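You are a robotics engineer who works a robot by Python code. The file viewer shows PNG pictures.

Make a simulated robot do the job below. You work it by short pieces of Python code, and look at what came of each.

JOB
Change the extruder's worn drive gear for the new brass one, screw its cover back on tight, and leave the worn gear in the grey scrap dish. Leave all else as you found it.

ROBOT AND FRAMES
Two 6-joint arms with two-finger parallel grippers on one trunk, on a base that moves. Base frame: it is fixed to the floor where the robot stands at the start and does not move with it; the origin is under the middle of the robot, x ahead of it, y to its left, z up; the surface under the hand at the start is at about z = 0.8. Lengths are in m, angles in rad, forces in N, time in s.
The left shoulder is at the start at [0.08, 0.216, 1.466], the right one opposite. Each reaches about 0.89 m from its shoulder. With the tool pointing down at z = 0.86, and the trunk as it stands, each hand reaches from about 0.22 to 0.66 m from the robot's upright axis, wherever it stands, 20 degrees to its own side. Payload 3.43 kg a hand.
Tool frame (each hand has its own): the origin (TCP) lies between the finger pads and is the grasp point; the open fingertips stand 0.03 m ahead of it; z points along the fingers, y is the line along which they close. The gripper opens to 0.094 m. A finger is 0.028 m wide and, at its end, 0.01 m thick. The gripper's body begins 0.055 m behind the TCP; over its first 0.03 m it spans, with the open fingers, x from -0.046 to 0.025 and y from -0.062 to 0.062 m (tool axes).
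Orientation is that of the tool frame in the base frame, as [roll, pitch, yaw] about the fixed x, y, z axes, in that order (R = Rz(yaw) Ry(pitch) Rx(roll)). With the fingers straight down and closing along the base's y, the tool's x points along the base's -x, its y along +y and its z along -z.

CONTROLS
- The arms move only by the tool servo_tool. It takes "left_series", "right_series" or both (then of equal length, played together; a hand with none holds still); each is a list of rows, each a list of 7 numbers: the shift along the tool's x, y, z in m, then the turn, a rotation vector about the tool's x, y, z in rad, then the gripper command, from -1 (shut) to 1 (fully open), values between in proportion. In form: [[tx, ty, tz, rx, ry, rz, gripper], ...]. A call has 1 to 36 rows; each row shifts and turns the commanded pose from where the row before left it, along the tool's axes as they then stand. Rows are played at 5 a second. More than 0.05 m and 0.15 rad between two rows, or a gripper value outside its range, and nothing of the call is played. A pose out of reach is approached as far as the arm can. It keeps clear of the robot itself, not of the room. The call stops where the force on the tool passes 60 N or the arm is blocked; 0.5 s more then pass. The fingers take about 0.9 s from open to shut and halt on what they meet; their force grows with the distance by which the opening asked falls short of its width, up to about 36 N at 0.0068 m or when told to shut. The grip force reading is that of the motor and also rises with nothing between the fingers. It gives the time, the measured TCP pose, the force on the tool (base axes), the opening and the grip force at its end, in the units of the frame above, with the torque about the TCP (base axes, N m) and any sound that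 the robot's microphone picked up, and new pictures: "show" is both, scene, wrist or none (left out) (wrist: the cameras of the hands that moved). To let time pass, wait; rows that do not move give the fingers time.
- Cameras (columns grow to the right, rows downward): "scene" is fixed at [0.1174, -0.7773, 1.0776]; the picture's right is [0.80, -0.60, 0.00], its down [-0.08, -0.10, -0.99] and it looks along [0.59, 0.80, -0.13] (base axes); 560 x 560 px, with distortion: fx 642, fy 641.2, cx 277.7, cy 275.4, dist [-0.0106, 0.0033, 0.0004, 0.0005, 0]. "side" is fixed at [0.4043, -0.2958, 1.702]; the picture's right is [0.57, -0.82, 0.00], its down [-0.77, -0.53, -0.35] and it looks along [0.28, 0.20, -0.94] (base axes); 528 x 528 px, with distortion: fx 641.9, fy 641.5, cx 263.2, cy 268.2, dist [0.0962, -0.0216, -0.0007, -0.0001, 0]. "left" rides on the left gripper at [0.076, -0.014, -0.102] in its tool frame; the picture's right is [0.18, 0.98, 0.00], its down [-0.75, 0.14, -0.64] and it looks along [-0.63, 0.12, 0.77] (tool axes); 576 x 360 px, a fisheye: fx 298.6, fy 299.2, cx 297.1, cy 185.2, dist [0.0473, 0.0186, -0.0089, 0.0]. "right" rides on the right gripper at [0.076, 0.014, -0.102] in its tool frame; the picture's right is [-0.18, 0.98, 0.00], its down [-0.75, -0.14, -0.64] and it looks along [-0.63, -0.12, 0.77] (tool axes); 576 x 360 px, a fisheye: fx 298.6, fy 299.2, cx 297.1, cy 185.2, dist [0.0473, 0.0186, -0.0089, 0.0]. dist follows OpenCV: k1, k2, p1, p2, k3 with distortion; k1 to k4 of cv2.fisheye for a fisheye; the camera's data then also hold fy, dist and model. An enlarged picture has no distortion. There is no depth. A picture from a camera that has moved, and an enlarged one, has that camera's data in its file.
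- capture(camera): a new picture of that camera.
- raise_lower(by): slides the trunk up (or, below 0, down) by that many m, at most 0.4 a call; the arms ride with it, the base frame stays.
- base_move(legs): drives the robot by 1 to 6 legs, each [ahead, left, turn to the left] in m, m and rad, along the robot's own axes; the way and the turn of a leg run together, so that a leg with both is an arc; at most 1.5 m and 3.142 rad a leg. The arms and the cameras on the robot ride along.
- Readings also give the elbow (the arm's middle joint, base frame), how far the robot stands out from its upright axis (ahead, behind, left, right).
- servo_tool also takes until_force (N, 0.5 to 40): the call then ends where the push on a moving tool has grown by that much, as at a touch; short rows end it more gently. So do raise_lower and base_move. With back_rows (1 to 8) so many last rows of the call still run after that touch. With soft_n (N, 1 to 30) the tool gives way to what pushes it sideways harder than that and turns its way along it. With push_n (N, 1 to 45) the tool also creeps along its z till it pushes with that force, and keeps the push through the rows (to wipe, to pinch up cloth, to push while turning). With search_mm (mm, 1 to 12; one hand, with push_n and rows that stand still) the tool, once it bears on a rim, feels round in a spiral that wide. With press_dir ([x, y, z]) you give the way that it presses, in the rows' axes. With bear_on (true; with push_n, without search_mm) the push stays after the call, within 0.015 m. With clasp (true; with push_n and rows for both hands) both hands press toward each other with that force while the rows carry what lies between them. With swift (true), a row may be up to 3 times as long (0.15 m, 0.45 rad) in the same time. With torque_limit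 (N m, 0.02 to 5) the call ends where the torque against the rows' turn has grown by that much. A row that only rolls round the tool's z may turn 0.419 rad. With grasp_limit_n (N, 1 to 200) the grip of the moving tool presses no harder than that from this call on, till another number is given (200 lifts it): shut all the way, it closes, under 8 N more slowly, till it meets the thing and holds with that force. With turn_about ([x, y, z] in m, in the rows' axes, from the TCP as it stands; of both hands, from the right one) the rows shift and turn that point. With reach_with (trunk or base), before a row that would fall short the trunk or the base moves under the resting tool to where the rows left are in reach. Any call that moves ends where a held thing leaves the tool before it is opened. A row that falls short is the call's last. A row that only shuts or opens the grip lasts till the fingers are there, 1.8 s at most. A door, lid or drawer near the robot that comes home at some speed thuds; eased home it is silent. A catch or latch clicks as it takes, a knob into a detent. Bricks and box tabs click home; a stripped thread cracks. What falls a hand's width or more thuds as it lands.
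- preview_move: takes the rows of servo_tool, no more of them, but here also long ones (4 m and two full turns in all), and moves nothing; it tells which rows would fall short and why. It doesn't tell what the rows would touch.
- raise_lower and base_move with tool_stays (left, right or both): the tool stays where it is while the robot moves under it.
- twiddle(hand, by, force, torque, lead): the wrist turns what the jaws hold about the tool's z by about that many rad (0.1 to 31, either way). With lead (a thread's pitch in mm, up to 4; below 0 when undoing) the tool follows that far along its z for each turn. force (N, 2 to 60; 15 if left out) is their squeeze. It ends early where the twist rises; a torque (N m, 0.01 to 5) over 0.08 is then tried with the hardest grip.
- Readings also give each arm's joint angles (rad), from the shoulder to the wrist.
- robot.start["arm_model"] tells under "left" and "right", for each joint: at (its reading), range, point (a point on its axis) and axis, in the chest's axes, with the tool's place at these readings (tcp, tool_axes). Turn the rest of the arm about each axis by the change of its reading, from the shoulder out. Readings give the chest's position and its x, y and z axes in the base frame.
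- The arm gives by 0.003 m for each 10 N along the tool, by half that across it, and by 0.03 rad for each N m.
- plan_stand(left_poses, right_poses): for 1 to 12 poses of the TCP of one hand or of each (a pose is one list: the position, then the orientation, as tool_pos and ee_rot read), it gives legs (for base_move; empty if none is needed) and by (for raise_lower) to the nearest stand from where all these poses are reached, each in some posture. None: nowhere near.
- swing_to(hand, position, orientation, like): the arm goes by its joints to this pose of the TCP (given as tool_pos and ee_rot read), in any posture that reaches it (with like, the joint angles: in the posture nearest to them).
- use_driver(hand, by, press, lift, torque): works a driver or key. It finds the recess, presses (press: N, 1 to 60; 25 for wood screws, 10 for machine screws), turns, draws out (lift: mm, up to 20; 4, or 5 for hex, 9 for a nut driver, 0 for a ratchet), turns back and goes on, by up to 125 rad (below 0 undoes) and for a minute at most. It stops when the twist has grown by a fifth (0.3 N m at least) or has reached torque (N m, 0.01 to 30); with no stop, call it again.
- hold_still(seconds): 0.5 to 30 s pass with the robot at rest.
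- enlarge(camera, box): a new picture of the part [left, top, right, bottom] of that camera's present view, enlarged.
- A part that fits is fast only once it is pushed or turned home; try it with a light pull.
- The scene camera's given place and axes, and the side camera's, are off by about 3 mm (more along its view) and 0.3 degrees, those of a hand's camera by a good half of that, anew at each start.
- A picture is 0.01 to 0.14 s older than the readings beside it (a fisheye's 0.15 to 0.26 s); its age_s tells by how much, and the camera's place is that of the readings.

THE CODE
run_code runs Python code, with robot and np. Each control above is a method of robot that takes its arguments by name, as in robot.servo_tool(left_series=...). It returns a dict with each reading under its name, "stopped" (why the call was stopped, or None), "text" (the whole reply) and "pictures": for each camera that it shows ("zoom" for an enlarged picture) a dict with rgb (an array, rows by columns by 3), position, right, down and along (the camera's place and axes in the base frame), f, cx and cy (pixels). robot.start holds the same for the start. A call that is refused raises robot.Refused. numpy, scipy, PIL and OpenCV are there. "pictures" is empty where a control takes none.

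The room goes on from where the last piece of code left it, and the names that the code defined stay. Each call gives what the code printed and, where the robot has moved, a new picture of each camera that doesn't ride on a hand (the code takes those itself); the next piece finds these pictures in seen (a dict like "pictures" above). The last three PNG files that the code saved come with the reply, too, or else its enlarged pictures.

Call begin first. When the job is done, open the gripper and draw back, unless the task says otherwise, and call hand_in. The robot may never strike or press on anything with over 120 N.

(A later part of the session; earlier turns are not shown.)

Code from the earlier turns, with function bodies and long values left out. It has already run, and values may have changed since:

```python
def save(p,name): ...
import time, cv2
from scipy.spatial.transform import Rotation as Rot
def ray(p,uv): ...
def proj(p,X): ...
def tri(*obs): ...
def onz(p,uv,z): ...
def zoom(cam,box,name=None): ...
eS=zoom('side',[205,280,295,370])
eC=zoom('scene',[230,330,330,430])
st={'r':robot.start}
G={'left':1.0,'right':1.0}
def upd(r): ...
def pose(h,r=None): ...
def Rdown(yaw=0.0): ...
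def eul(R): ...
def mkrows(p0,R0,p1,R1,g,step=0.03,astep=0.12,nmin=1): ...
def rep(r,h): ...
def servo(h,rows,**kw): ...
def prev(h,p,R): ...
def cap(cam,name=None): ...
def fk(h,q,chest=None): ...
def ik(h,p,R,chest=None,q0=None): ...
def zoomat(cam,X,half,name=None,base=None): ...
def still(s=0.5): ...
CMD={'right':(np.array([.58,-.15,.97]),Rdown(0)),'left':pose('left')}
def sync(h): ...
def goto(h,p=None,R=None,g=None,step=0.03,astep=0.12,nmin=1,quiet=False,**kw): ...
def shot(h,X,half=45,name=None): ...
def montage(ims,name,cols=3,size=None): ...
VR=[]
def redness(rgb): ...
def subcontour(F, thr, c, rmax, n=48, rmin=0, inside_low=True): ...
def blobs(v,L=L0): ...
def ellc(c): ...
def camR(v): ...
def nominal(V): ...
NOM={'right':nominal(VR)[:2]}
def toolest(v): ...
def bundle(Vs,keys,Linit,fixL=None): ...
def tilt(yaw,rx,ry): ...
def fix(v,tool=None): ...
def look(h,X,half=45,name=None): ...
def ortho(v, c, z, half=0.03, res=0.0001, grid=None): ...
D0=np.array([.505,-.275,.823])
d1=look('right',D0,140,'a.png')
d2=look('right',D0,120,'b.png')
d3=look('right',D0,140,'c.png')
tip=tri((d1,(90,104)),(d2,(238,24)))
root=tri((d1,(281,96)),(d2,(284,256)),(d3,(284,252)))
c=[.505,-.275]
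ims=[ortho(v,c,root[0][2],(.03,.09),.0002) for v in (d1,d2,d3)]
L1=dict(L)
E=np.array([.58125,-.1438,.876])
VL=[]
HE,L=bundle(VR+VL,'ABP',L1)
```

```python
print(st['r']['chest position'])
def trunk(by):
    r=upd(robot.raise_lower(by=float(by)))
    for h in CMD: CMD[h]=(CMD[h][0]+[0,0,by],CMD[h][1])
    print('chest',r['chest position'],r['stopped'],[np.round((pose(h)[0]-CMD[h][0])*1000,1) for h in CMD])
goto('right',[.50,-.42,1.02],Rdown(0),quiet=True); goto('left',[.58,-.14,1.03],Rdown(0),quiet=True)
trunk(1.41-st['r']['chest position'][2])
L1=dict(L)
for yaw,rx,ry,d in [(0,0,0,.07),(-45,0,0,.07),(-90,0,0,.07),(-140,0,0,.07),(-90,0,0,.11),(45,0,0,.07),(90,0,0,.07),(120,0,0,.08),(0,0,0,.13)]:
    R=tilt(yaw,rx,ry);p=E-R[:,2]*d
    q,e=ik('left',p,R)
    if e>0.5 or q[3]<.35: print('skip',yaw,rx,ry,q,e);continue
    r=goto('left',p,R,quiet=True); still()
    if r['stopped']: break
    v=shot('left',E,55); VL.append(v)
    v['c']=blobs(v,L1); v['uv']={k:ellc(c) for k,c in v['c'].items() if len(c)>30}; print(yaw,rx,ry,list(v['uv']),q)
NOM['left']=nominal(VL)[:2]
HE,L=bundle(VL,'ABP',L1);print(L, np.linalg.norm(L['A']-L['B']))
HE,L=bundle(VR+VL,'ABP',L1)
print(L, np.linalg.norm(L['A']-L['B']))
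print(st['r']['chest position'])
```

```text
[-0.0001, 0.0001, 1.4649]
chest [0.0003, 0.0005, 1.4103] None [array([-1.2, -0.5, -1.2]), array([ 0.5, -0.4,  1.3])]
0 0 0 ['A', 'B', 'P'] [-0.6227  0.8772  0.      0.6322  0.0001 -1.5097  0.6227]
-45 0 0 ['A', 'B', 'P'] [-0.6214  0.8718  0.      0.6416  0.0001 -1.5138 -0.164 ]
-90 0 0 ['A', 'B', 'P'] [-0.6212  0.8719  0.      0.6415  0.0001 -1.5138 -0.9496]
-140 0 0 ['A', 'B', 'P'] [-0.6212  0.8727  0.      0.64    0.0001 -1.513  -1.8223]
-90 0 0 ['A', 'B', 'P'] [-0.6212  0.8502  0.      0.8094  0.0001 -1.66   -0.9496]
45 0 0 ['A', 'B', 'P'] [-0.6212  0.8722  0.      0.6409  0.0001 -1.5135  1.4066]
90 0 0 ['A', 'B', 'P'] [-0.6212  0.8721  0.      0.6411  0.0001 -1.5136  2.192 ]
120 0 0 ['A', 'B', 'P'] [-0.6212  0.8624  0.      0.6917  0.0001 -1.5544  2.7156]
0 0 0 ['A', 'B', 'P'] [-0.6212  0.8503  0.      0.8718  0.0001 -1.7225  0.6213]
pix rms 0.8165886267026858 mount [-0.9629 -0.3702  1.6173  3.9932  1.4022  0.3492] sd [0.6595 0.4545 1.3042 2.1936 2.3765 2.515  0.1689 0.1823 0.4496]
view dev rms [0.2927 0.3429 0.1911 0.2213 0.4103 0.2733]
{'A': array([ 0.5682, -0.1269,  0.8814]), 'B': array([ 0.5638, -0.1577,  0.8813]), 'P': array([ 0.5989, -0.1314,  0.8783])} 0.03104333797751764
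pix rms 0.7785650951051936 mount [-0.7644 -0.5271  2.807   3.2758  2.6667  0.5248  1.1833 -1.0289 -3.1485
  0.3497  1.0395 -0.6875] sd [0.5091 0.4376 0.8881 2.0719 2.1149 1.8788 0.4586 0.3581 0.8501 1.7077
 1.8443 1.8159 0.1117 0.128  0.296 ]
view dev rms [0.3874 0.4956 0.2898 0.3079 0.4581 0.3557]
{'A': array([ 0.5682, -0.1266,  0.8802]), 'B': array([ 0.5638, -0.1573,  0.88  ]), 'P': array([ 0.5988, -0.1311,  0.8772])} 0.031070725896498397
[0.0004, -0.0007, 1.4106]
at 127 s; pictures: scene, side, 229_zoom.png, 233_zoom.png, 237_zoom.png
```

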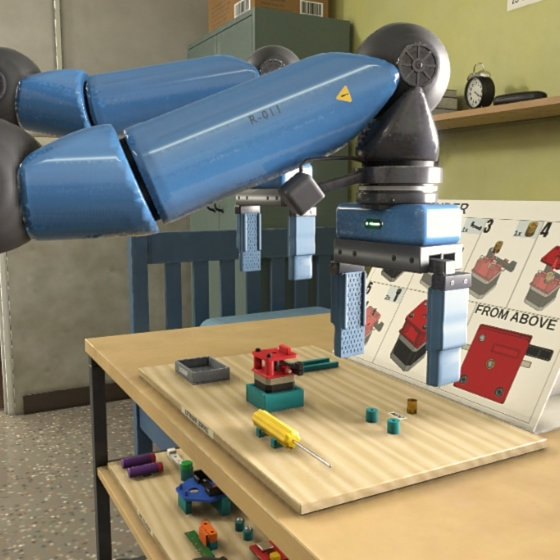

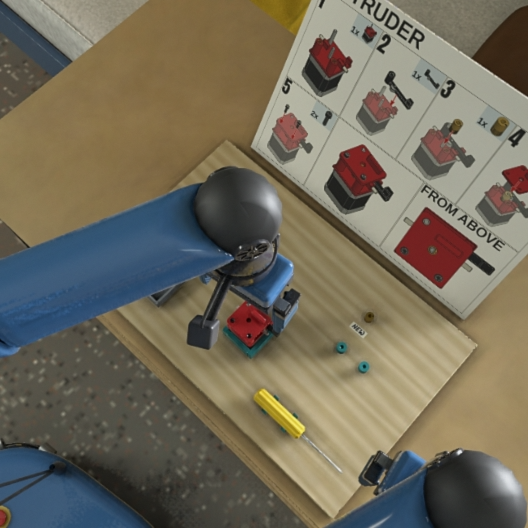

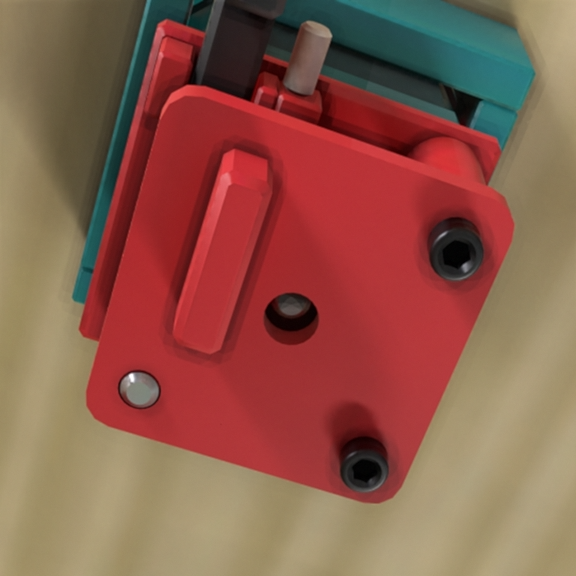

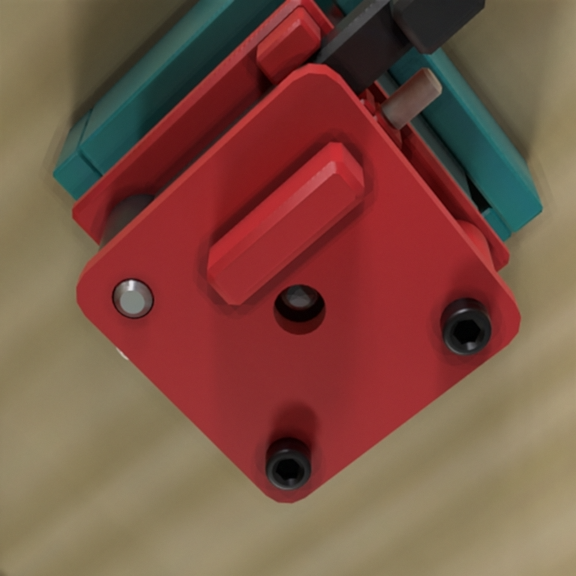

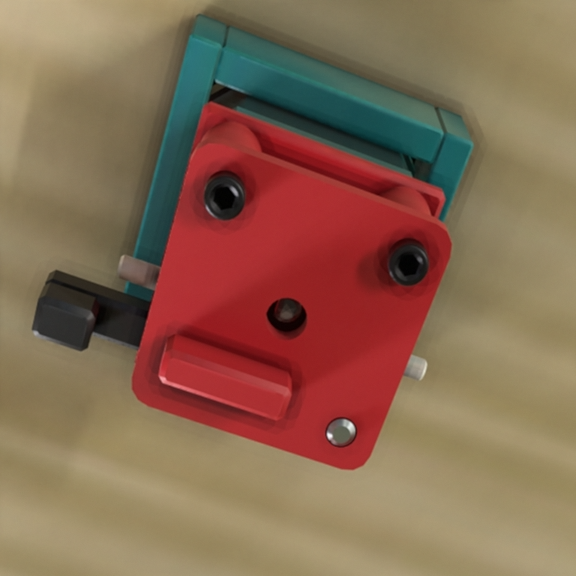

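```python
hr,LR=bundle(VR,'ABP',L1); hl,LL=bundle(VL,'ABP',L1)
HE={'right':hr['right'],'left':hl['left']}
print(LR,LL)
def Rhor(hd):
    z=np.array([np.cos(hd),np.sin(hd),0]);x=np.array([0,0,1.]);return np.array([x,np.cross(z,x),z]).T
for ch in (1.41,1.46):
  for hd in (-98,-80,-60):
    for root in ([.52,-.15,.97],[.50,-.10,.97]):
        u=Rhor(np.radians(hd))[:,2];root=np.array(root)
        pl=root-u*.058; pr=root-u*.0025+[0,0,.019]
        ql,el=ik('left',pl,Rhor(np.radians(hd)),ch,q0=[0,.4,0,1.2,1.3,-1.5,0]); qr,er=ik('right',pr,Rdown(np.radians(hd+180)),ch)
        print(ch,hd,root,'L',np.round(ql,2),el,'R',np.round(qr,2),er)
```

```text
pix rms 0.7541182185033313 mount [ 1.5576 -0.9566 -2.5812 -0.0626  1.9205 -1.0888] sd [0.5316 0.3882 1.0392 1.7711 2.1689 2.2599 0.1417 0.1674 0.343 ]
view dev rms [0.3062 0.369  0.279  0.2782 0.4101 0.3962]
pix rms 0.8165886267026858 mount [-0.9629 -0.3702  1.6173  3.9932  1.4022  0.3492] sd [0.6595 0.4545 1.3042 2.1936 2.3765 2.515  0.1689 0.1823 0.4496]
view dev rms [0.2927 0.3429 0.1911 0.2213 0.4103 0.2733]
{'A': array([ 0.568 , -0.1262,  0.8792]), 'B': array([ 0.5637, -0.157 ,  0.8791]), 'P': array([ 0.5987, -0.1306,  0.8763])} {'A': array([ 0.5682, -0.1269,  0.8814]), 'B': array([ 0.5638, -0.1577,  0.8813]), 'P': array([ 0.5989, -0.1314,  0.8783])}
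1.41 -98 [ 0.52 -0.15  0.97] L [-0.22  0.47  0.    0.78  1.6  -1.5   1.25] 0.0 R [-0.15  0.3   0.    1.75 -0.   -2.01 -1.28] 10.7
1.41 -98 [ 0.5  -0.1   0.97] L [-0.12  0.36  0.    0.97  1.57 -1.59  1.32] 0.0 R [-0.27  0.27  0.    1.79 -0.   -2.01 -1.16] 12.8
1.41 -80 [ 0.52 -0.15  0.97] L [-0.26  0.18  0.    1.22  1.65 -1.14  1.38] 0.0 R [-0.15  0.29  0.    1.76 -0.   -2.01 -1.59] 10.9
1.41 -80 [ 0.5  -0.1   0.97] L [-0.15  0.09  0.    1.33  1.62 -1.25  1.42] 0.0 R [-0.27  0.26  0.    1.79 -0.   -2.01 -1.47] 13.0
1.41 -60 [ 0.52 -0.15  0.97] L [-0.42 -0.03  0.    1.47  1.74 -0.64  1.36] 0.0 R [-0.15  0.29  0.    1.76 -0.   -2.01 -1.94] 11.1
1.41 -60 [ 0.5  -0.1   0.97] L [-0.3  -0.13  0.    1.57  1.7  -0.76  1.39] 0.0 R [-0.27  0.26  0.    1.8  -0.   -2.01 -1.82] 13.2
1.46 -98 [ 0.52 -0.15  0.97] L [-0.22  0.68  0.    0.22  1.62 -1.49  0.9 ] 5.5 R [-0.15  0.28  0.    1.64 -0.   -1.91 -1.28] 0.0
1.46 -98 [ 0.5  -0.1   0.97] L [-0.12  0.48  0.    0.59  1.56 -1.59  1.07] 0.0 R [-0.27  0.25  0.    1.67 -0.   -1.93 -1.16] 0.0
1.46 -80 [ 0.52 -0.15  0.97] L [-0.26  0.25  0.    0.95  1.74 -1.16  1.17] 0.0 R [-0.15  0.27  0.    1.64 -0.   -1.92 -1.59] 0.0
1.46 -80 [ 0.5  -0.1   0.97] L [-0.15  0.15  0.    1.09  1.68 -1.26  1.23] 0.0 R [-0.27  0.25  0.    1.68 -0.   -1.93 -1.47] 0.0
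1.46 -60 [ 0.52 -0.15  0.97] L [-0.42  0.02  0.    1.25  1.96 -0.69  1.09] 0.0 R [-0.15  0.27  0.    1.64 -0.   -1.92 -1.94] 0.0
1.46 -60 [ 0.5  -0.1   0.97] L [-0.3  -0.08  0.    1.36  1.87 -0.79  1.16] 0.0 R [-0.27  0.25  0.    1.68 -0.   -1.93 -1.82] 0.0
at 127 s; pictures: none, as the robot has not moved
```

```python
def pathok(h,p1,R1,chest=None,n=8):
    p0,R0=CMD[h];q=None;rv=Rot.from_matrix(R0.T@R1).as_rotvec();out=[]
    for t in np.linspace(0,1,n+1)[1:]:
        q,e=ik(h,p0+(np.array(p1)-p0)*t,R0@Rot.from_rotvec(rv*t).as_matrix(),chest,q);out.append(e)
    return max(out),np.round(q,2)
goto('left',[.52,.10,.98],Rdown(0),quiet=True)
trunk(1.46-st['r']['chest position'][2])
d1,d2,d3=[fix(v) for v in (d1,d2,d3)]
tip=tri((d1,(90,104)),(d2,(238,24)))[0];root=tri((d1,(281,96)),(d2,(284,256)),(d3,(284,252)))[0];print(tip,root)
YAW=np.radians(-8.1)
u=np.array([np.sin(YAW),-np.cos(YAW),0]);print(u,(tip-root)/np.linalg.norm(tip-root))
RD=Rdown(np.pi/2+YAW)
DROOT=np.array([.5039,-.2816,.8245])
gp=DROOT-u*.0025
goto('right',[gp[0],gp[1],.93],RD,g=0.0,quiet=True)
goto('right',[gp[0],gp[1],.875],RD); still()
v=look('right',DROOT,120,'a.png')
zoom('scene',[230,360,360,490],'b.png')
print('root seen',proj(v,DROOT), onz(v,proj(v,DROOT),.8245))
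```

```text
left pos [0.5245 0.0906 0.98  ] rot [-3.141  0.002 -3.14 ] F [0.8, -0.1, -0.1] T [0.03, 0.0, 0.0] open 0.0938 gf 0.0 stop None
   >> left hand out of reach, approached as far as the arm can: row 9 (row 9: joint 5 at its end (1 is at the shoulder); short by 0.01 m and 0.0 rad)
    err mm [ 4.5 -9.4  0. ] ang 0.0026
chest [0.0001, 0.0003, 1.4593] None [array([-0.9,  0.1, -2.2]), array([ 4.4, -7.8, -0.7])]
[ 0.4939 -0.3497  0.8244] [ 0.5042 -0.2817  0.8258]
[-0.1409 -0.99    0.    ] [-0.1495 -0.9886 -0.0201]
right pos [ 0.5027 -0.2797  0.8743] rot [ 3.137  0.    -1.721] F [0.1, -0.7, 0.8] T [0.0, 0.03, 0.0] open 0.0466 gf 0.1 stop None
    err mm [-1.6 -0.6 -0.7] ang 0.01
root seen [295.2948 308.2415] [ 0.5039 -0.2816  0.8245]
at 135 s; pictures: scene, side, a.png, b.png
```

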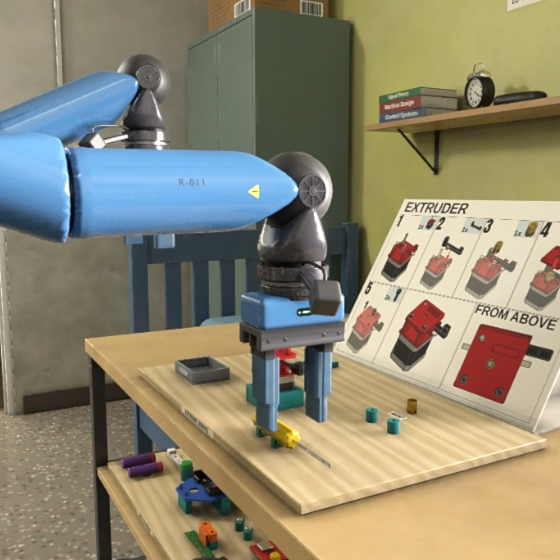

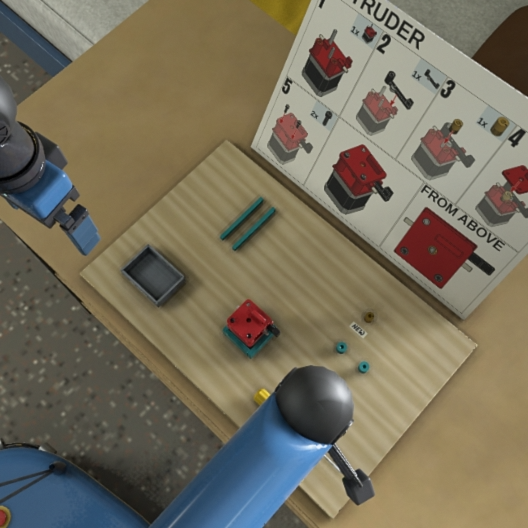

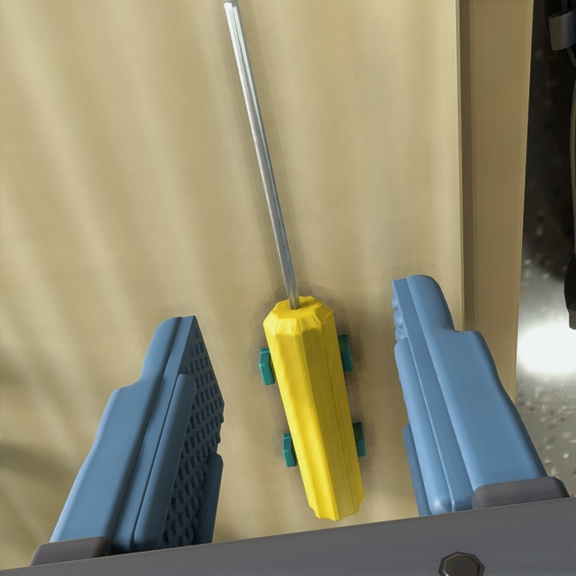

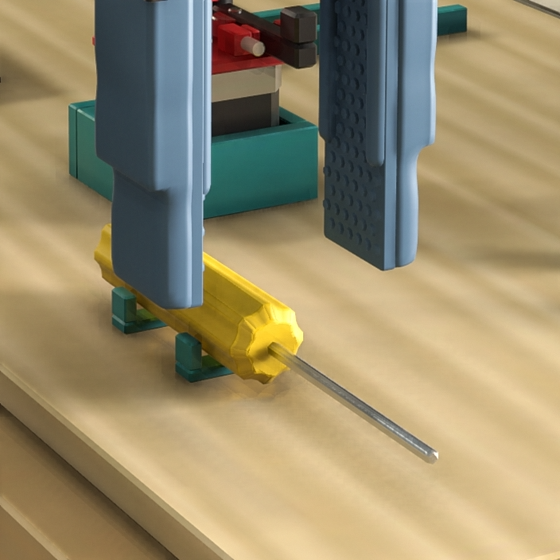

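```python
sync('left'); CMD['left']=(CMD['left'][0],Rdown(0))
goto('right',[gp[0]+.0005,gp[1],.8440],RD,g=-0.15,step=.005,until_force=5); still()
v=look('right',DROOT,120,'a.png')
zoom('scene',[240,385,340,485],'b.png')
print(v['tool'][0], proj(v,DROOT))
```

```text
right pos [ 0.5038 -0.2797  0.8437] rot [ 3.137  0.    -1.721] F [-0.3, -0.2, -0.2] T [0.0, 0.01, -0.01] open 0.0399 gf 0.0 stop None
    err mm [-1.  -0.6 -0.3] ang 0.01
[ 0.5044 -0.2789  0.8437] [293.9574 311.2094]
at 138 s; pictures: scene, side, a.png, b.png
```

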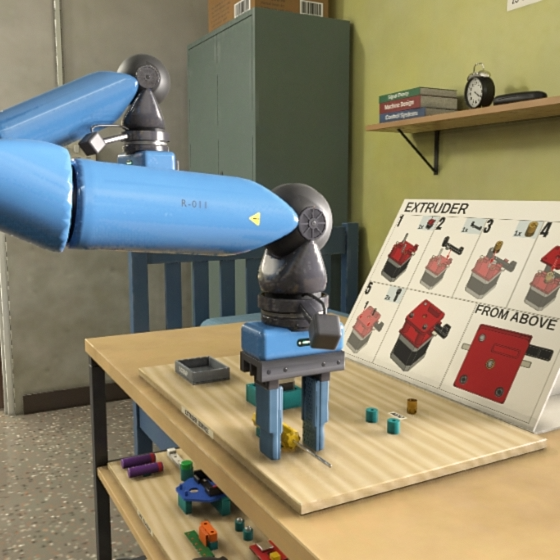

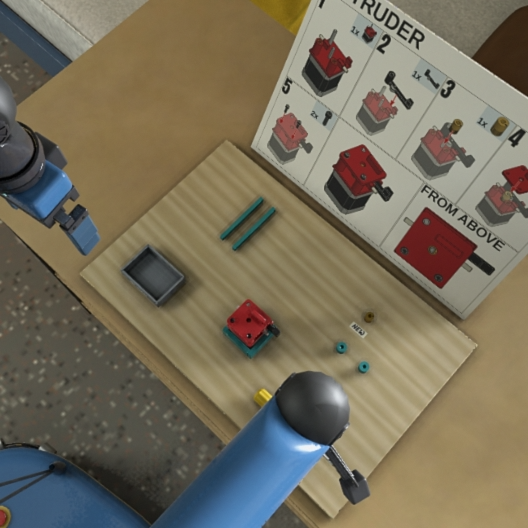

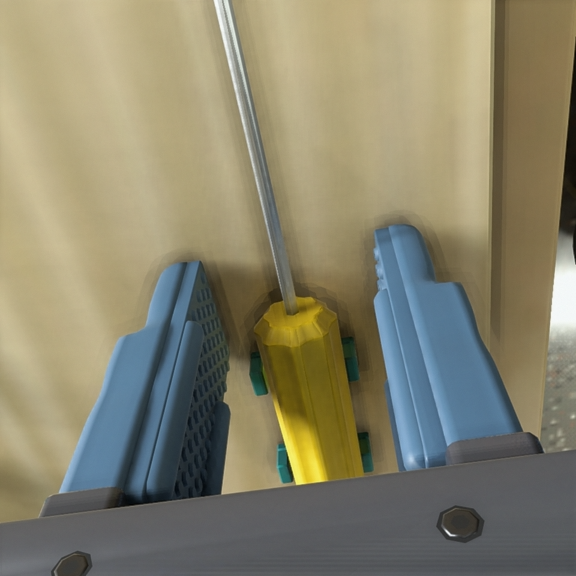

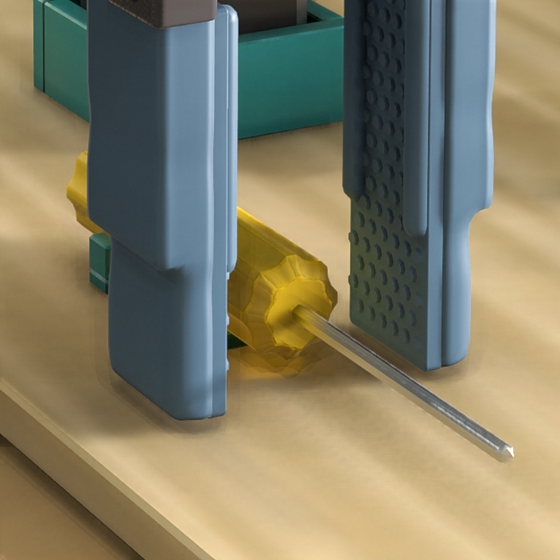

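```python
def grip(h,g,n=1,**kw):
    G[h]=g; r=servo(h,[[0,0,0,0,0,0,float(g)]]*n,**kw); rep(r,h); return r
def gval(w): return float(np.clip(2*w/.094-1,-1,1))
r=grip('right',-1,grasp_limit_n=10)
if r['right_opening']<.023:
    r=grip('right',-1,2,grasp_limit_n=200)
    DGRIP=(CMD['right'][0].copy(),CMD['right'][1].copy())
    v0=look('right',DROOT,120)
    goto('right',CMD['right'][0]+[0,0,.03],step=.006); still()
v=look('right',DROOT+[0,0,.03],120,'a.png')
zoom('scene',[230,360,340,470],'b.png')
```

```text
right pos [ 0.5051 -0.2789  0.8429] rot [ 3.137  0.    -1.721] F [1.7, -0.8, 0.7] T [0.02, -0.04, -0.01] open 0.0188 gf 8.9 stop None
right pos [ 0.5052 -0.279   0.8429] rot [ 3.141  0.001 -1.714] F [2.3, -0.3, 1.2] T [-0.02, -0.06, -0.05] open 0.0185 gf 33.5 stop None
right pos [ 0.5053 -0.2804  0.8731] rot [ 3.138  0.002 -1.711] F [0.7, 0.6, 0.1] T [-0.02, 0.01, 0.01] open 0.0185 gf 33.7 stop None
    err mm [ 0.5 -1.3 -0.9] ang 0.0043
at 143 s; pictures: scene, side, a.png, b.png
```

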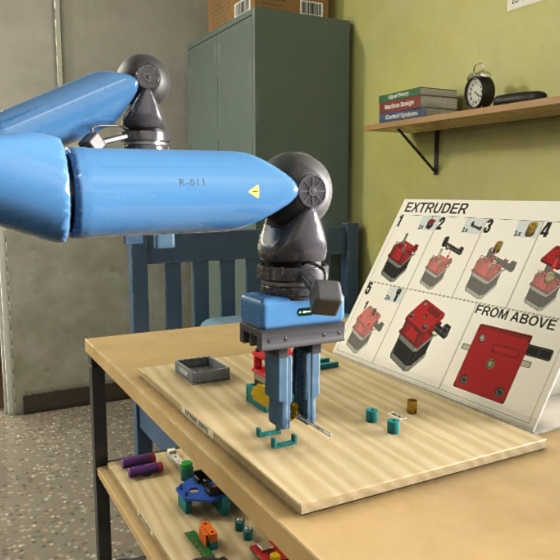

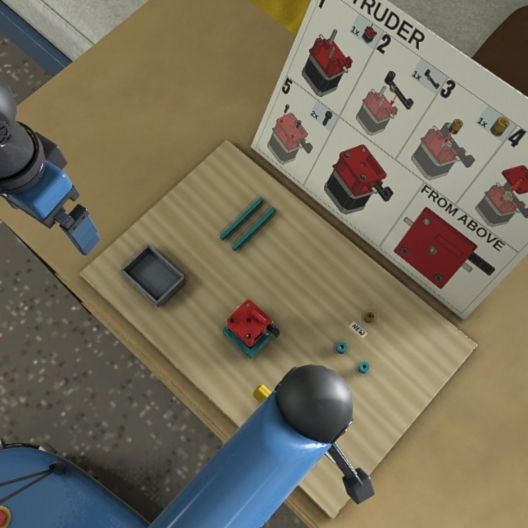

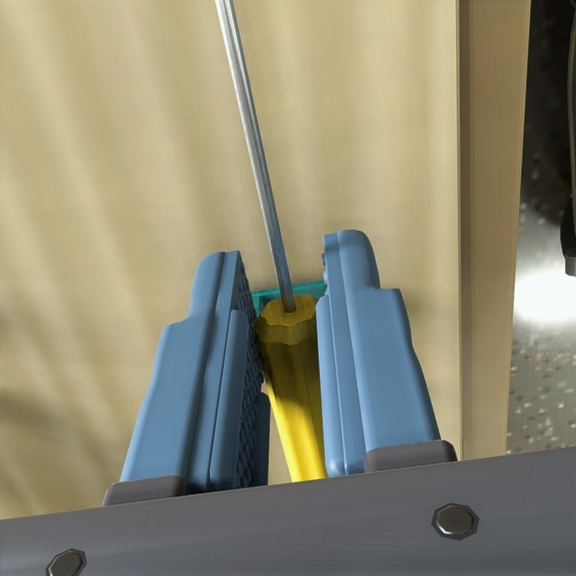

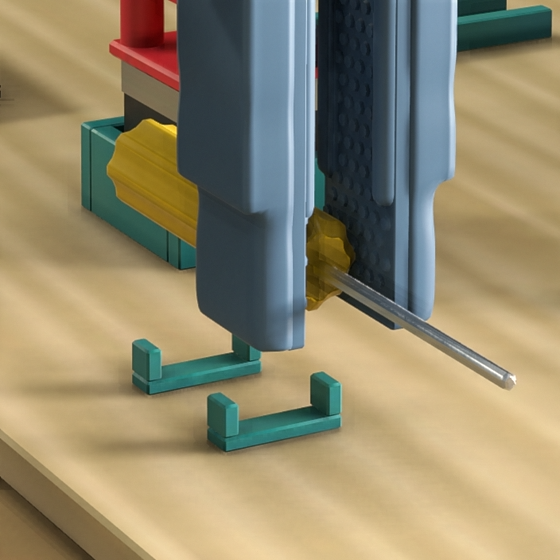

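```python
hd=np.radians(-80);RH=Rhor(hd);uh=RH[:,2];HROOT=np.array([.52,-.17,.97])
pr=HROOT-uh*.0025+[0,0,.0188]
goto('right',[CMD['right'][0][0],CMD['right'][0][1],.97],quiet=True)
pl=HROOT-uh*(.058+.10)
print(pathok('left',[.51,.04,1.0],tilt(60,0,0)))
print(pathok('left',pl,RH))
print(prev('left',pl,RH))
```

```text
(0.0, array([-0.39,  0.34,  0.  ,  1.58,  0.  , -1.92,  1.44]))
(4.3, array([-0.08,  0.15,  0.  ,  1.09,  1.65, -1.33,  1.23]))
left hand would fall short: row 1, 3 (row 1: joint 5 at its end (1 is at the shoulder); short by 0.005 m and 0.105 rad; another posture of the arm reaches the last pose; with reach_with the robot looks for a place from which the rows are in reach)
at 144 s; pictures: scene, side
```

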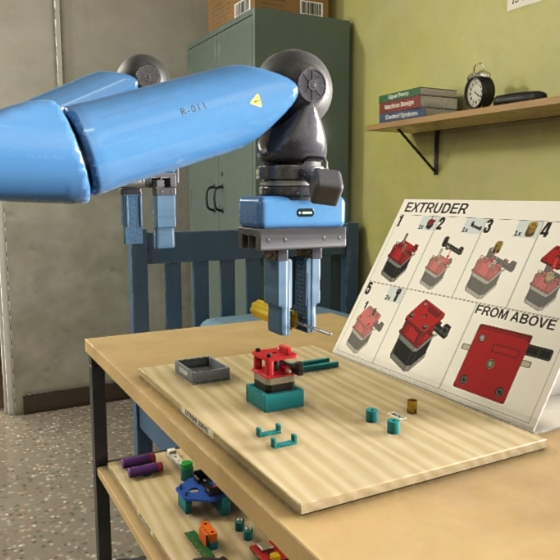

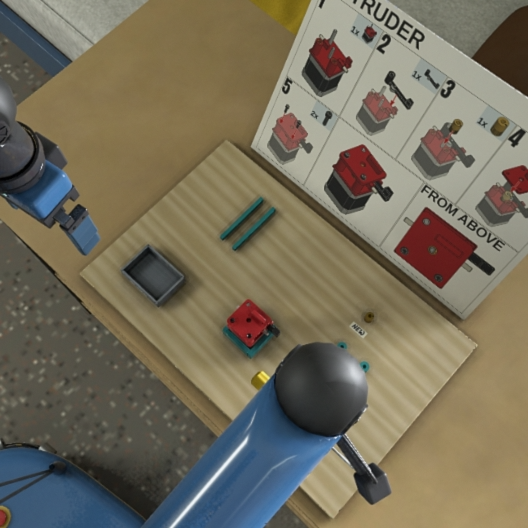

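```python
goto('left',[.53,.02,.98],tilt(30,0,0),g=0.0,quiet=True)
print(pathok('left',pl,RH))
t=prev('left',pl,RH);print(t)
if 'fall short' not in t:
    goto('left',pl,RH)
    goto('right',pr,Rdown(hd+np.pi)); still()
    v=look('left',HROOT-uh*.06,110,'a.png')
    zoom('scene',[170,230,370,430],'b.png')
print(st['r']['chest position'])
```

```text
(0.0, array([-0.08,  0.15,  0.  ,  1.09,  1.65, -1.33,  1.23]))
every row is in reach
left pos [ 0.4913 -0.0155  0.9713] rot [-0.786 -1.566  2.535] F [0.4, 0.2, 0.1] T [-0.01, 0.04, 0.05] open 0.0469 gf 0.0 stop None
    err mm [-1.3 -1.1  1.3] ang 0.006
right pos [ 0.5188 -0.1685  0.9882] rot [ 3.138  0.005 -1.4  ] F [-0.5, -0.1, -0.7] T [0.0, -0.01, 0.06] open 0.0185 gf 33.3 stop None
    err mm [-0.8 -1.  -0.6] ang 0.0072
[0.0003, 0.002, 1.4608]
at 151 s; pictures: scene, side, a.png, b.png
```

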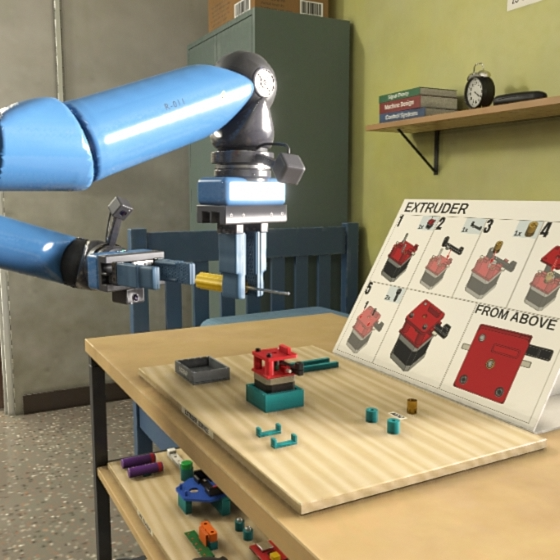

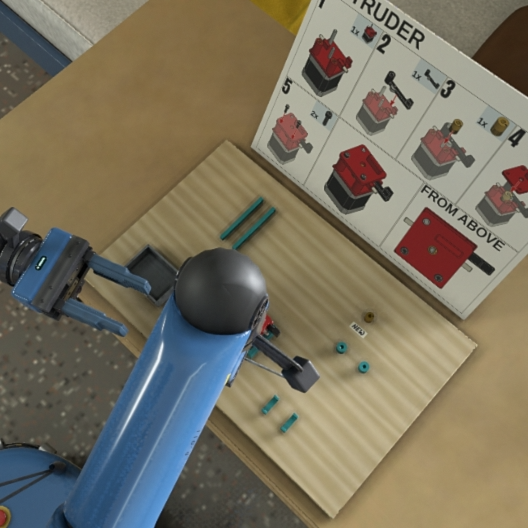

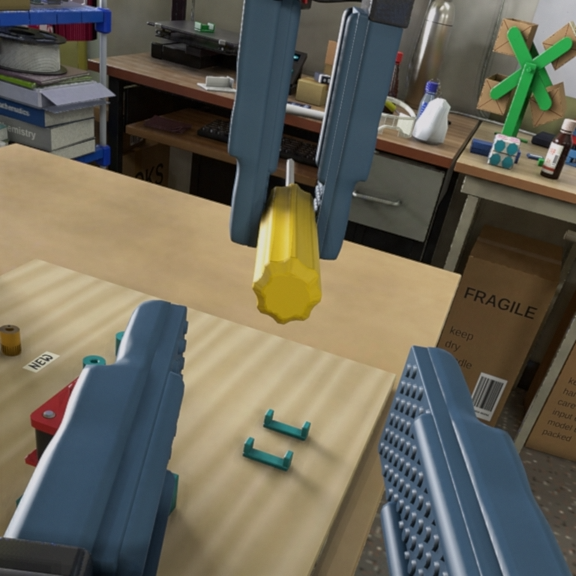

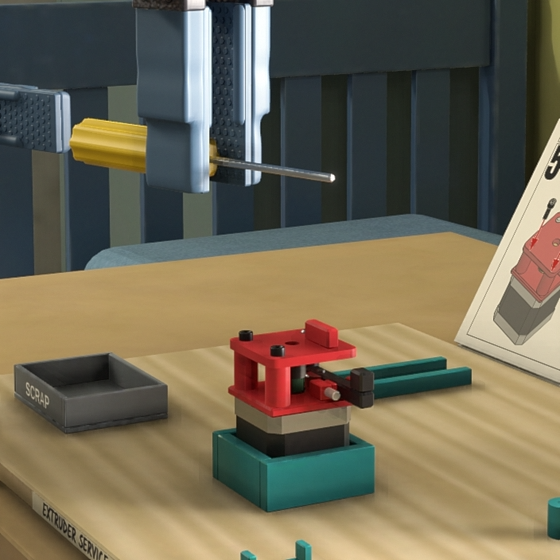

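```python
print('pred back',proj(v,HROOT-uh*.08),'pred tip',proj(v,HROOT+uh*.069))
def onplane(p,uv,X0,n):
    o,d=ray(p,uv);return o+d*((np.array(X0)-o)@n)/(d@n)
tp,tR=v['tool']
for n,uv,s in [('back',(287,291),-.08),('tip',(290,161),.069)]:
    X=onplane(v,uv,HROOT+uh*s,uh);print(n,X,tR.T@(X-tp))
goto('left',HROOT-uh*.053,RH,step=.012,until_force=5); still()
v=look('left',HROOT-uh*.04,110,'a.png')
sc=zoom('scene',[180,235,300,335],'b.png')
vr=look('right',HROOT+uh*.02,140,'c.png')
```

```text
pred back [286.9516 296.8652] pred tip [287.5878 161.2174]
back [ 0.5064 -0.0912  0.9717] [ 0.0001 -0.0008  0.0772]
tip [ 0.5309 -0.2381  0.9703] [-0.0019  0.0009  0.2262]
left pos [ 0.509  -0.1192  0.9709] rot [-0.776 -1.564  2.524] F [0.3, -0.6, -0.2] T [0.0, 0.0, -0.01] open 0.0469 gf 0.0 stop None
    err mm [-1.8 -1.4  0.9] ang 0.0073
at 157 s; pictures: scene, side, a.png, b.png, c.png
```

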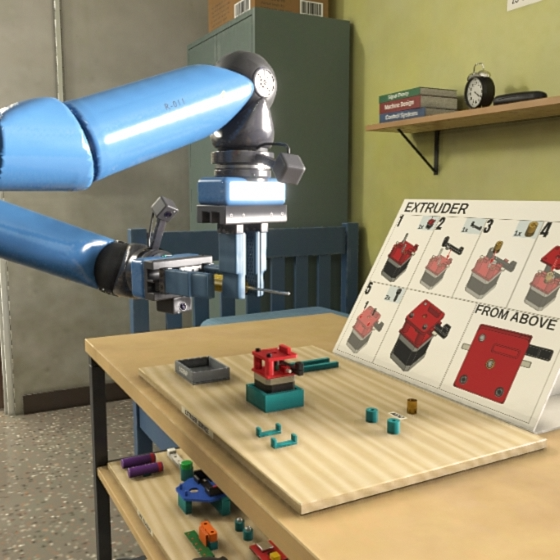

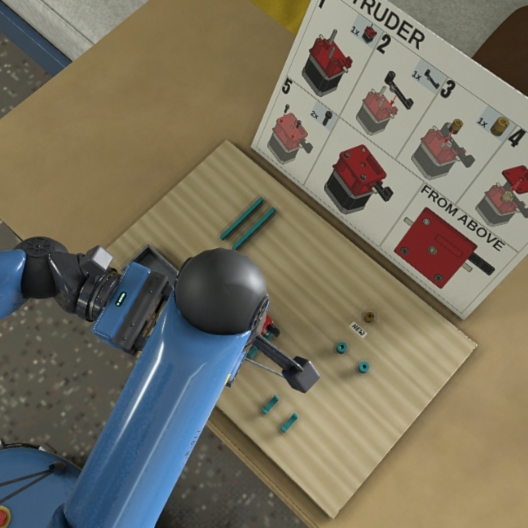

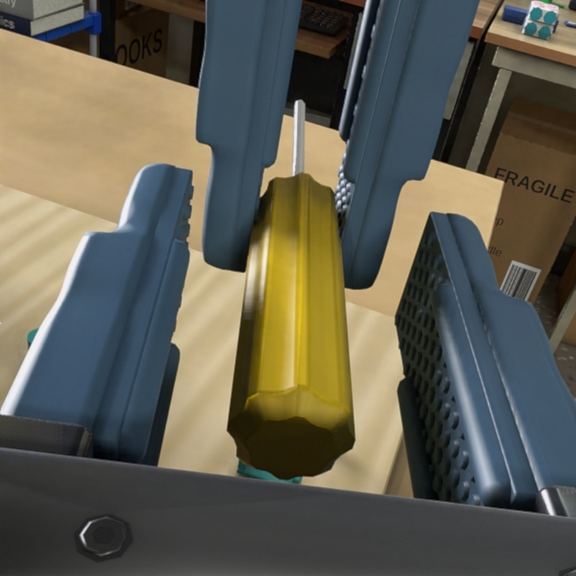

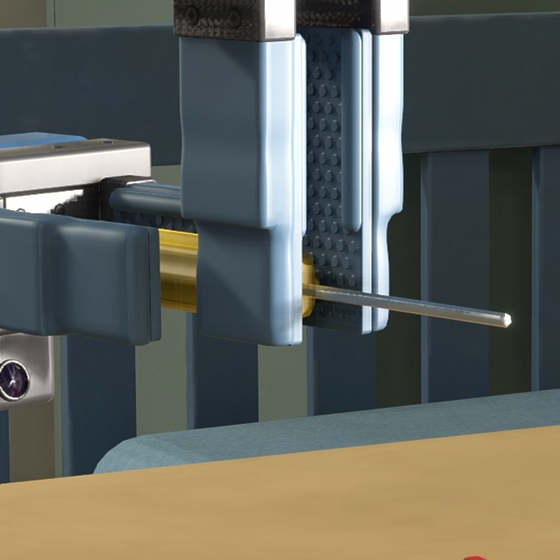

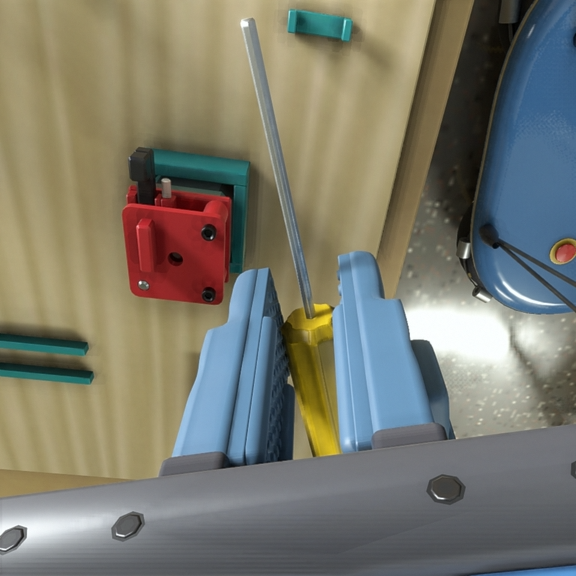

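```python
tp,tR=v['tool']
T,e=tri((v,(300,102)),(vr,(248,21)));print('tip',T,e,tR.T@(T-tp))
X=onplane(v,(291,437),T-uh*.1495,uh);print('back',X,tR.T@(X-tp))
X=onplane(vr,(310,317),vr['tool'][0],vr['tool'][1][:,1]);print('root',X,tR.T@(X-tp), vr['tool'][1].T@(X-vr['tool'][0]))
X=onplane(vr,(248,21),vr['tool'][0],vr['tool'][1][:,1]);print('tip r',X,tR.T@(X-tp), vr['tool'][1].T@(X-vr['tool'][0]))
print(Rot.from_matrix(tR@RH.T).as_rotvec(), tp-CMD['left'][0])
```

```text
tip [ 0.531  -0.2385  0.9705] [0.47, 0.47] [-0.0015 -0.0005  0.121 ]
back [ 0.5065 -0.091   0.9732] [ 0.0019 -0.0022 -0.0285]
root [ 0.5203 -0.1705  0.9708] [-0.0008 -0.0018  0.0521] [ 0.0024 -0.      0.0188]
tip r [ 0.5318 -0.2383  0.9674] [-0.0045 -0.0012  0.1208] [0.0712 0.     0.0219]
[-0.0038 -0.0063  0.0023] [-0.0015 -0.0017  0.0014]
at 157 s; pictures: none, as the robot has not moved
```

```python
n=RH[:,1]
for nm,uv in [('root',(318,292.5)),('tip',(508,320.5)),('handle top',(178,234)),('handle bot',(178,311))]:
    X=onplane(sc,uv,HROOT,n);print(nm,X)
off=np.array(tri((eS,(260,326)),(eC,(219,135)))[0])-LR['B'];print(off)
s2=zoom('scene',[225,270,300,310],'a.png')
```

```text
root [ 0.5212 -0.1769  0.97  ]
tip [ 0.5321 -0.2387  0.9699]
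handle top [ 0.5123 -0.1263  0.9798]
handle bot [ 0.5122 -0.126   0.9599]
[ 0.0003 -0.0042  0.0037]
at 157 s; pictures: a.png
```

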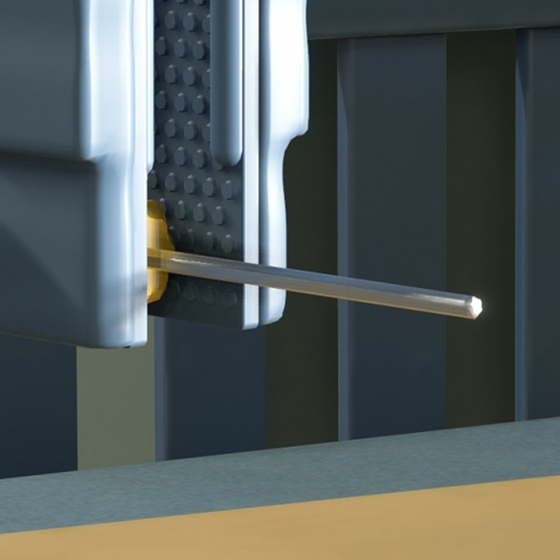

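```python
p,R=CMD['left']
goto('left',p+R@np.array([-.001,-.0012,0]),R@Rot.from_rotvec([0,-.004,0]).as_matrix())
r=grip('left',-1,grasp_limit_n=10)
r=grip('left',-1,2,grasp_limit_n=200); rep(r,'right')
HAND={h:(CMD[h][0].copy(),CMD[h][1].copy()) for h in CMD}
if .017<r['left_opening']<.021:
    r=grip('right',gval(.04),2); rep(r,'left')
    goto('right',CMD['right'][0]+[0,0,.0]+uh*.11)
still()
v=look('left',HROOT-uh*.04,110,'a.png')
sc=zoom('scene',[180,235,300,335],'b.png')
```

```text
left pos [ 0.5101 -0.1175  0.9705] rot [-0.79  -1.563  2.54 ] F [-0.3, -0.5, 0.0] T [0.01, -0.03, 0.0] open 0.0469 gf 0.2 stop None
    err mm [-1.9  0.1  1.5] ang 0.0119
left pos [ 0.5104 -0.1179  0.9709] rot [-0.853 -1.565  2.597] F [-1.5, -0.7, 0.2] T [-0.01, 0.02, -0.11] open 0.0197 gf 9.1 stop None
left pos [ 0.5106 -0.118   0.9708] rot [-0.926 -1.564  2.669] F [-1.5, 0.7, 1.6] T [0.02, -0.02, -0.03] open 0.0191 gf 35.5 stop None
right pos [ 0.52   -0.1683  0.9901] rot [ 3.138  0.003 -1.402] F [1.4, 1.1, -1.9] T [-0.08, -0.02, -0.04] open 0.0185 gf 33.0 stop None
right pos [ 0.5203 -0.1684  0.9908] rot [ 3.138  0.003 -1.402] F [0.1, -0.3, 0.0] T [0.0, -0.01, 0.02] open 0.0405 gf 0.0 stop None
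left pos [ 0.5107 -0.1182  0.9696] rot [-0.938 -1.566  2.683] F [-0.1, 0.2, 0.5] T [0.01, 0.03, 0.01] open 0.0191 gf 35.3 stop None
right pos [ 0.5387 -0.278   0.9879] rot [ 3.138  0.005 -1.402] F [0.3, -0.5, 0.3] T [-0.01, 0.0, -0.02] open 0.0405 gf 0.0 stop None
    err mm [ 0.  -2.1 -0.9] ang 0.0084
at 163 s; pictures: scene, side, a.png, b.png
```

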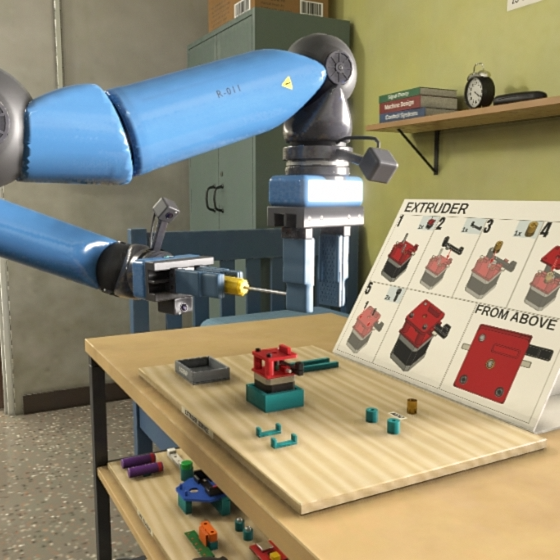

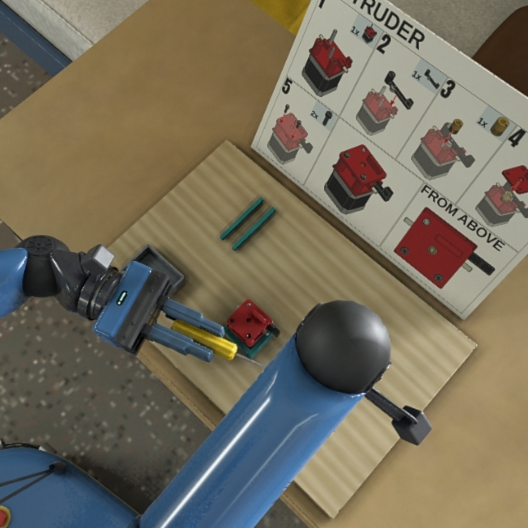

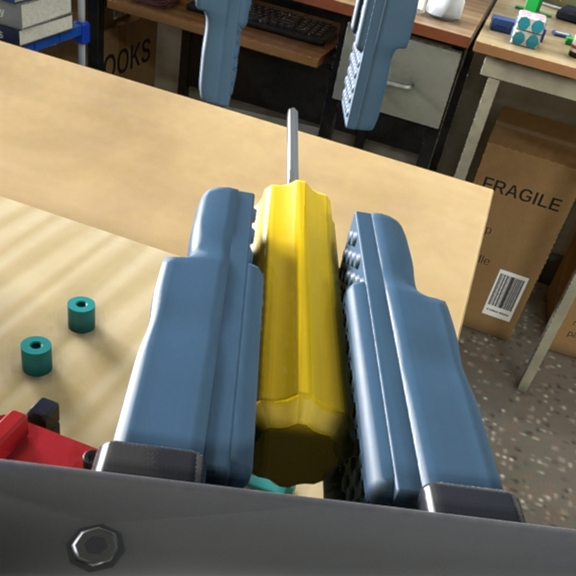

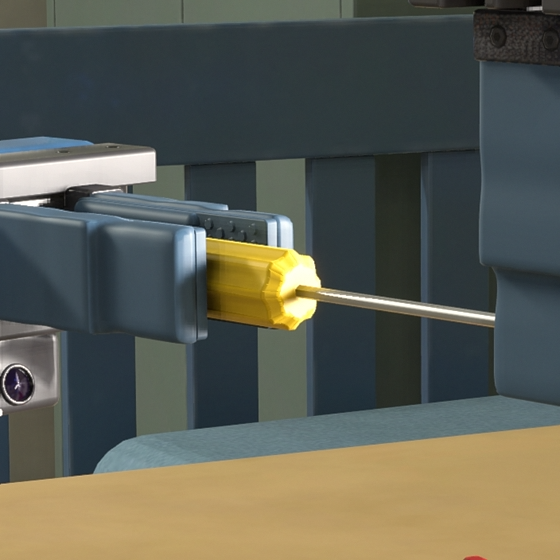

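```python
def intool(v,uv,z):
    tp,tR=v['tool'];return tR.T@(onplane(v,uv,tp+tR[:,2]*z,tR[:,2])-tp)
print('tip in tool',intool(v,(292.5,111),.121))
goto('right',[.52,-.42,.99],Rdown(np.radians(30)),quiet=True)
A=LL['A'].copy();B=LL['B'].copy()
p1=np.array([.53,-.09,1.02]);R1=Rot.from_rotvec(RH[:,1]*np.radians(-45)).as_matrix()@RH;print(R1[:,2])
print(pathok('left',p1,R1))
t=prev('left',p1,R1);print(t)
if 'fall short' not in t and R1[2,2]<0:
    goto('left',p1,R1,quiet=True)
    p2=np.array([A[0],A[1],1.04]);R2=Rdown(np.radians(0));print(pathok('left',p2,R2))
    t=prev('left',p2,R2);print(t)
    if 'fall short' not in t: goto('left',p2,R2)
still();print(st['r']['left_joint angles'],st['r']['chest position'])
```

```text
tip in tool [-0.0007  0.0002  0.121 ]
[ 0.1228 -0.6964 -0.7071]
(0.0, array([-0.37,  0.29,  0.  ,  1.53,  0.66, -1.39,  2.13]))
every row is in reach
(0.0, array([-0.61,  0.77,  0.  ,  0.98,  0.  , -1.75,  0.61]))
every row is in reach
left pos [ 0.5664 -0.1258  1.0409] rot [3.14  0.007 3.14 ] F [-0.1, -0.6, -0.8] T [0.02, 0.01, 0.04] open 0.0186 gf 35.9 stop None
    err mm [-1.8  1.1  0.9] ang 0.0074
[-0.614, 0.752, 0.0, 1.012, -0.007, -1.761, 0.616] [-0.0, 0.0009, 1.461]
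at 172 s; pictures: scene, side
```

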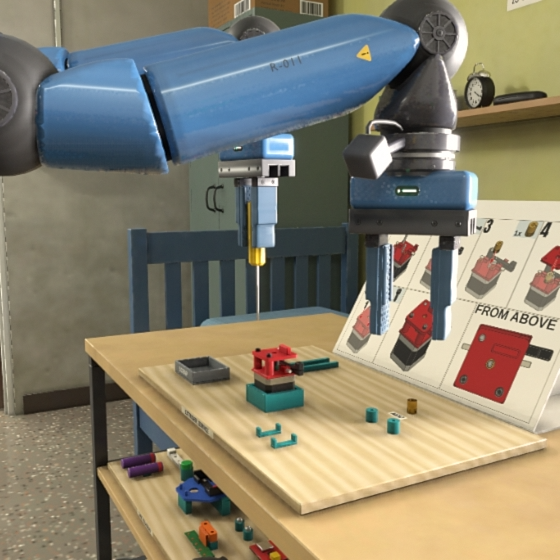

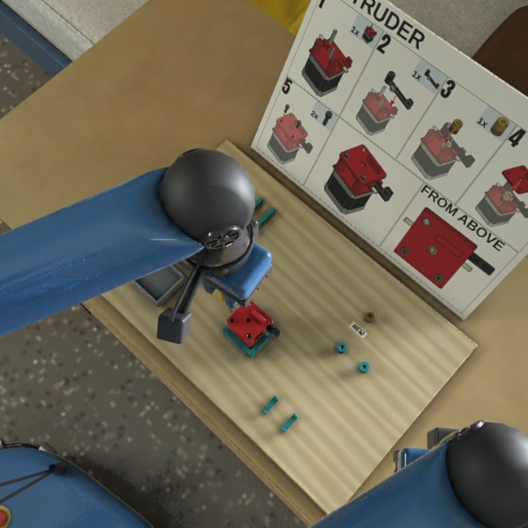

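```python
RL=Rdown(np.radians(-35))
goto('left',[A[0]+.001,A[1],1.0085],RL,step=.008,until_force=4); still()
v=look('left',A,30,'a.png')
sc=zoom('scene',[240,325,300,385],'b.png')
tp,tR=v['tool'];print(tp,tR[:,2],'tip guess',tp+tR@[-.0007,.0002,.121],proj(v,tp+tR@[-.0007,.0002,.121]),proj(v,A))
```

```text
left pos [ 0.5681 -0.1275  1.0088] rot [3.14  0.002 2.532] F [0.5, 0.5, -1.2] T [-0.04, 0.02, 0.0] open 0.0186 gf 36.0 stop None
    err mm [-1.1 -0.6  0.3] ang 0.0029
[ 0.5678 -0.1275  1.0089] [ 0.0043  0.0007 -1.    ] tip guess [ 0.569  -0.1276  0.8879] [286.3618 330.8828] [288.8143 299.645 ]
at 174 s; pictures: scene, side, a.png, b.png
```

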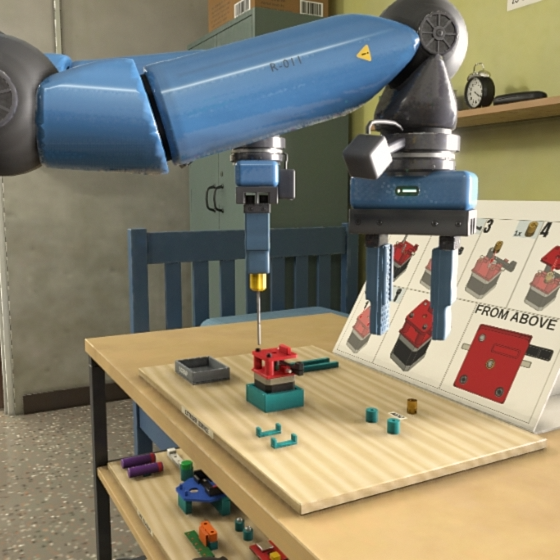

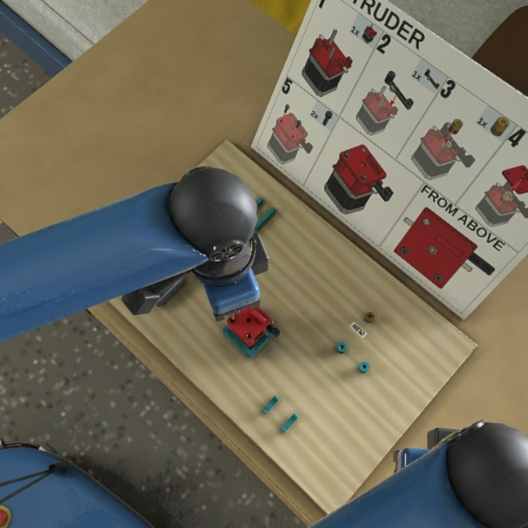

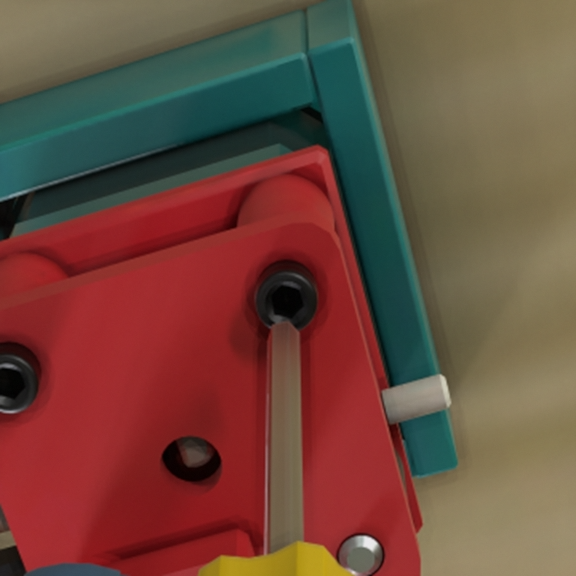

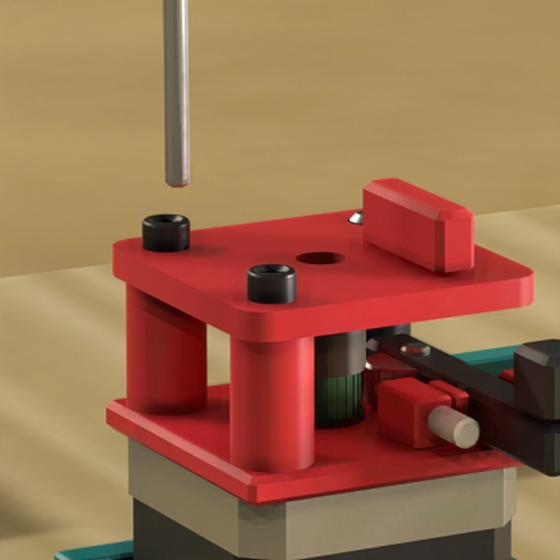

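```python
def diff2(obs,X0):
    # obs: list of (pic, uv_moving, uv_target); returns moving - target, with the target at X0
    o2=[(p,np.array(a,float)-np.array(b,float)+proj(p,X0)) for p,a,b in obs]
    X,e=tri(*o2);return X-X0,e
print(diff2([(v,(285,329),(287,300)),(sc,(178,185),(165.5,219))],A))
print(sc['f'],(A-sc['position'])@sc['along'],v['f'],(A-v['position'])@v['along'])
```

```text
(array([ 0.0013, -0.0009,  0.0046]), [0.17, 0.17])
5983.8 0.8095375620115032 2148.7 0.2241507930869616
at 174 s; pictures: none, as the robot has not moved
```

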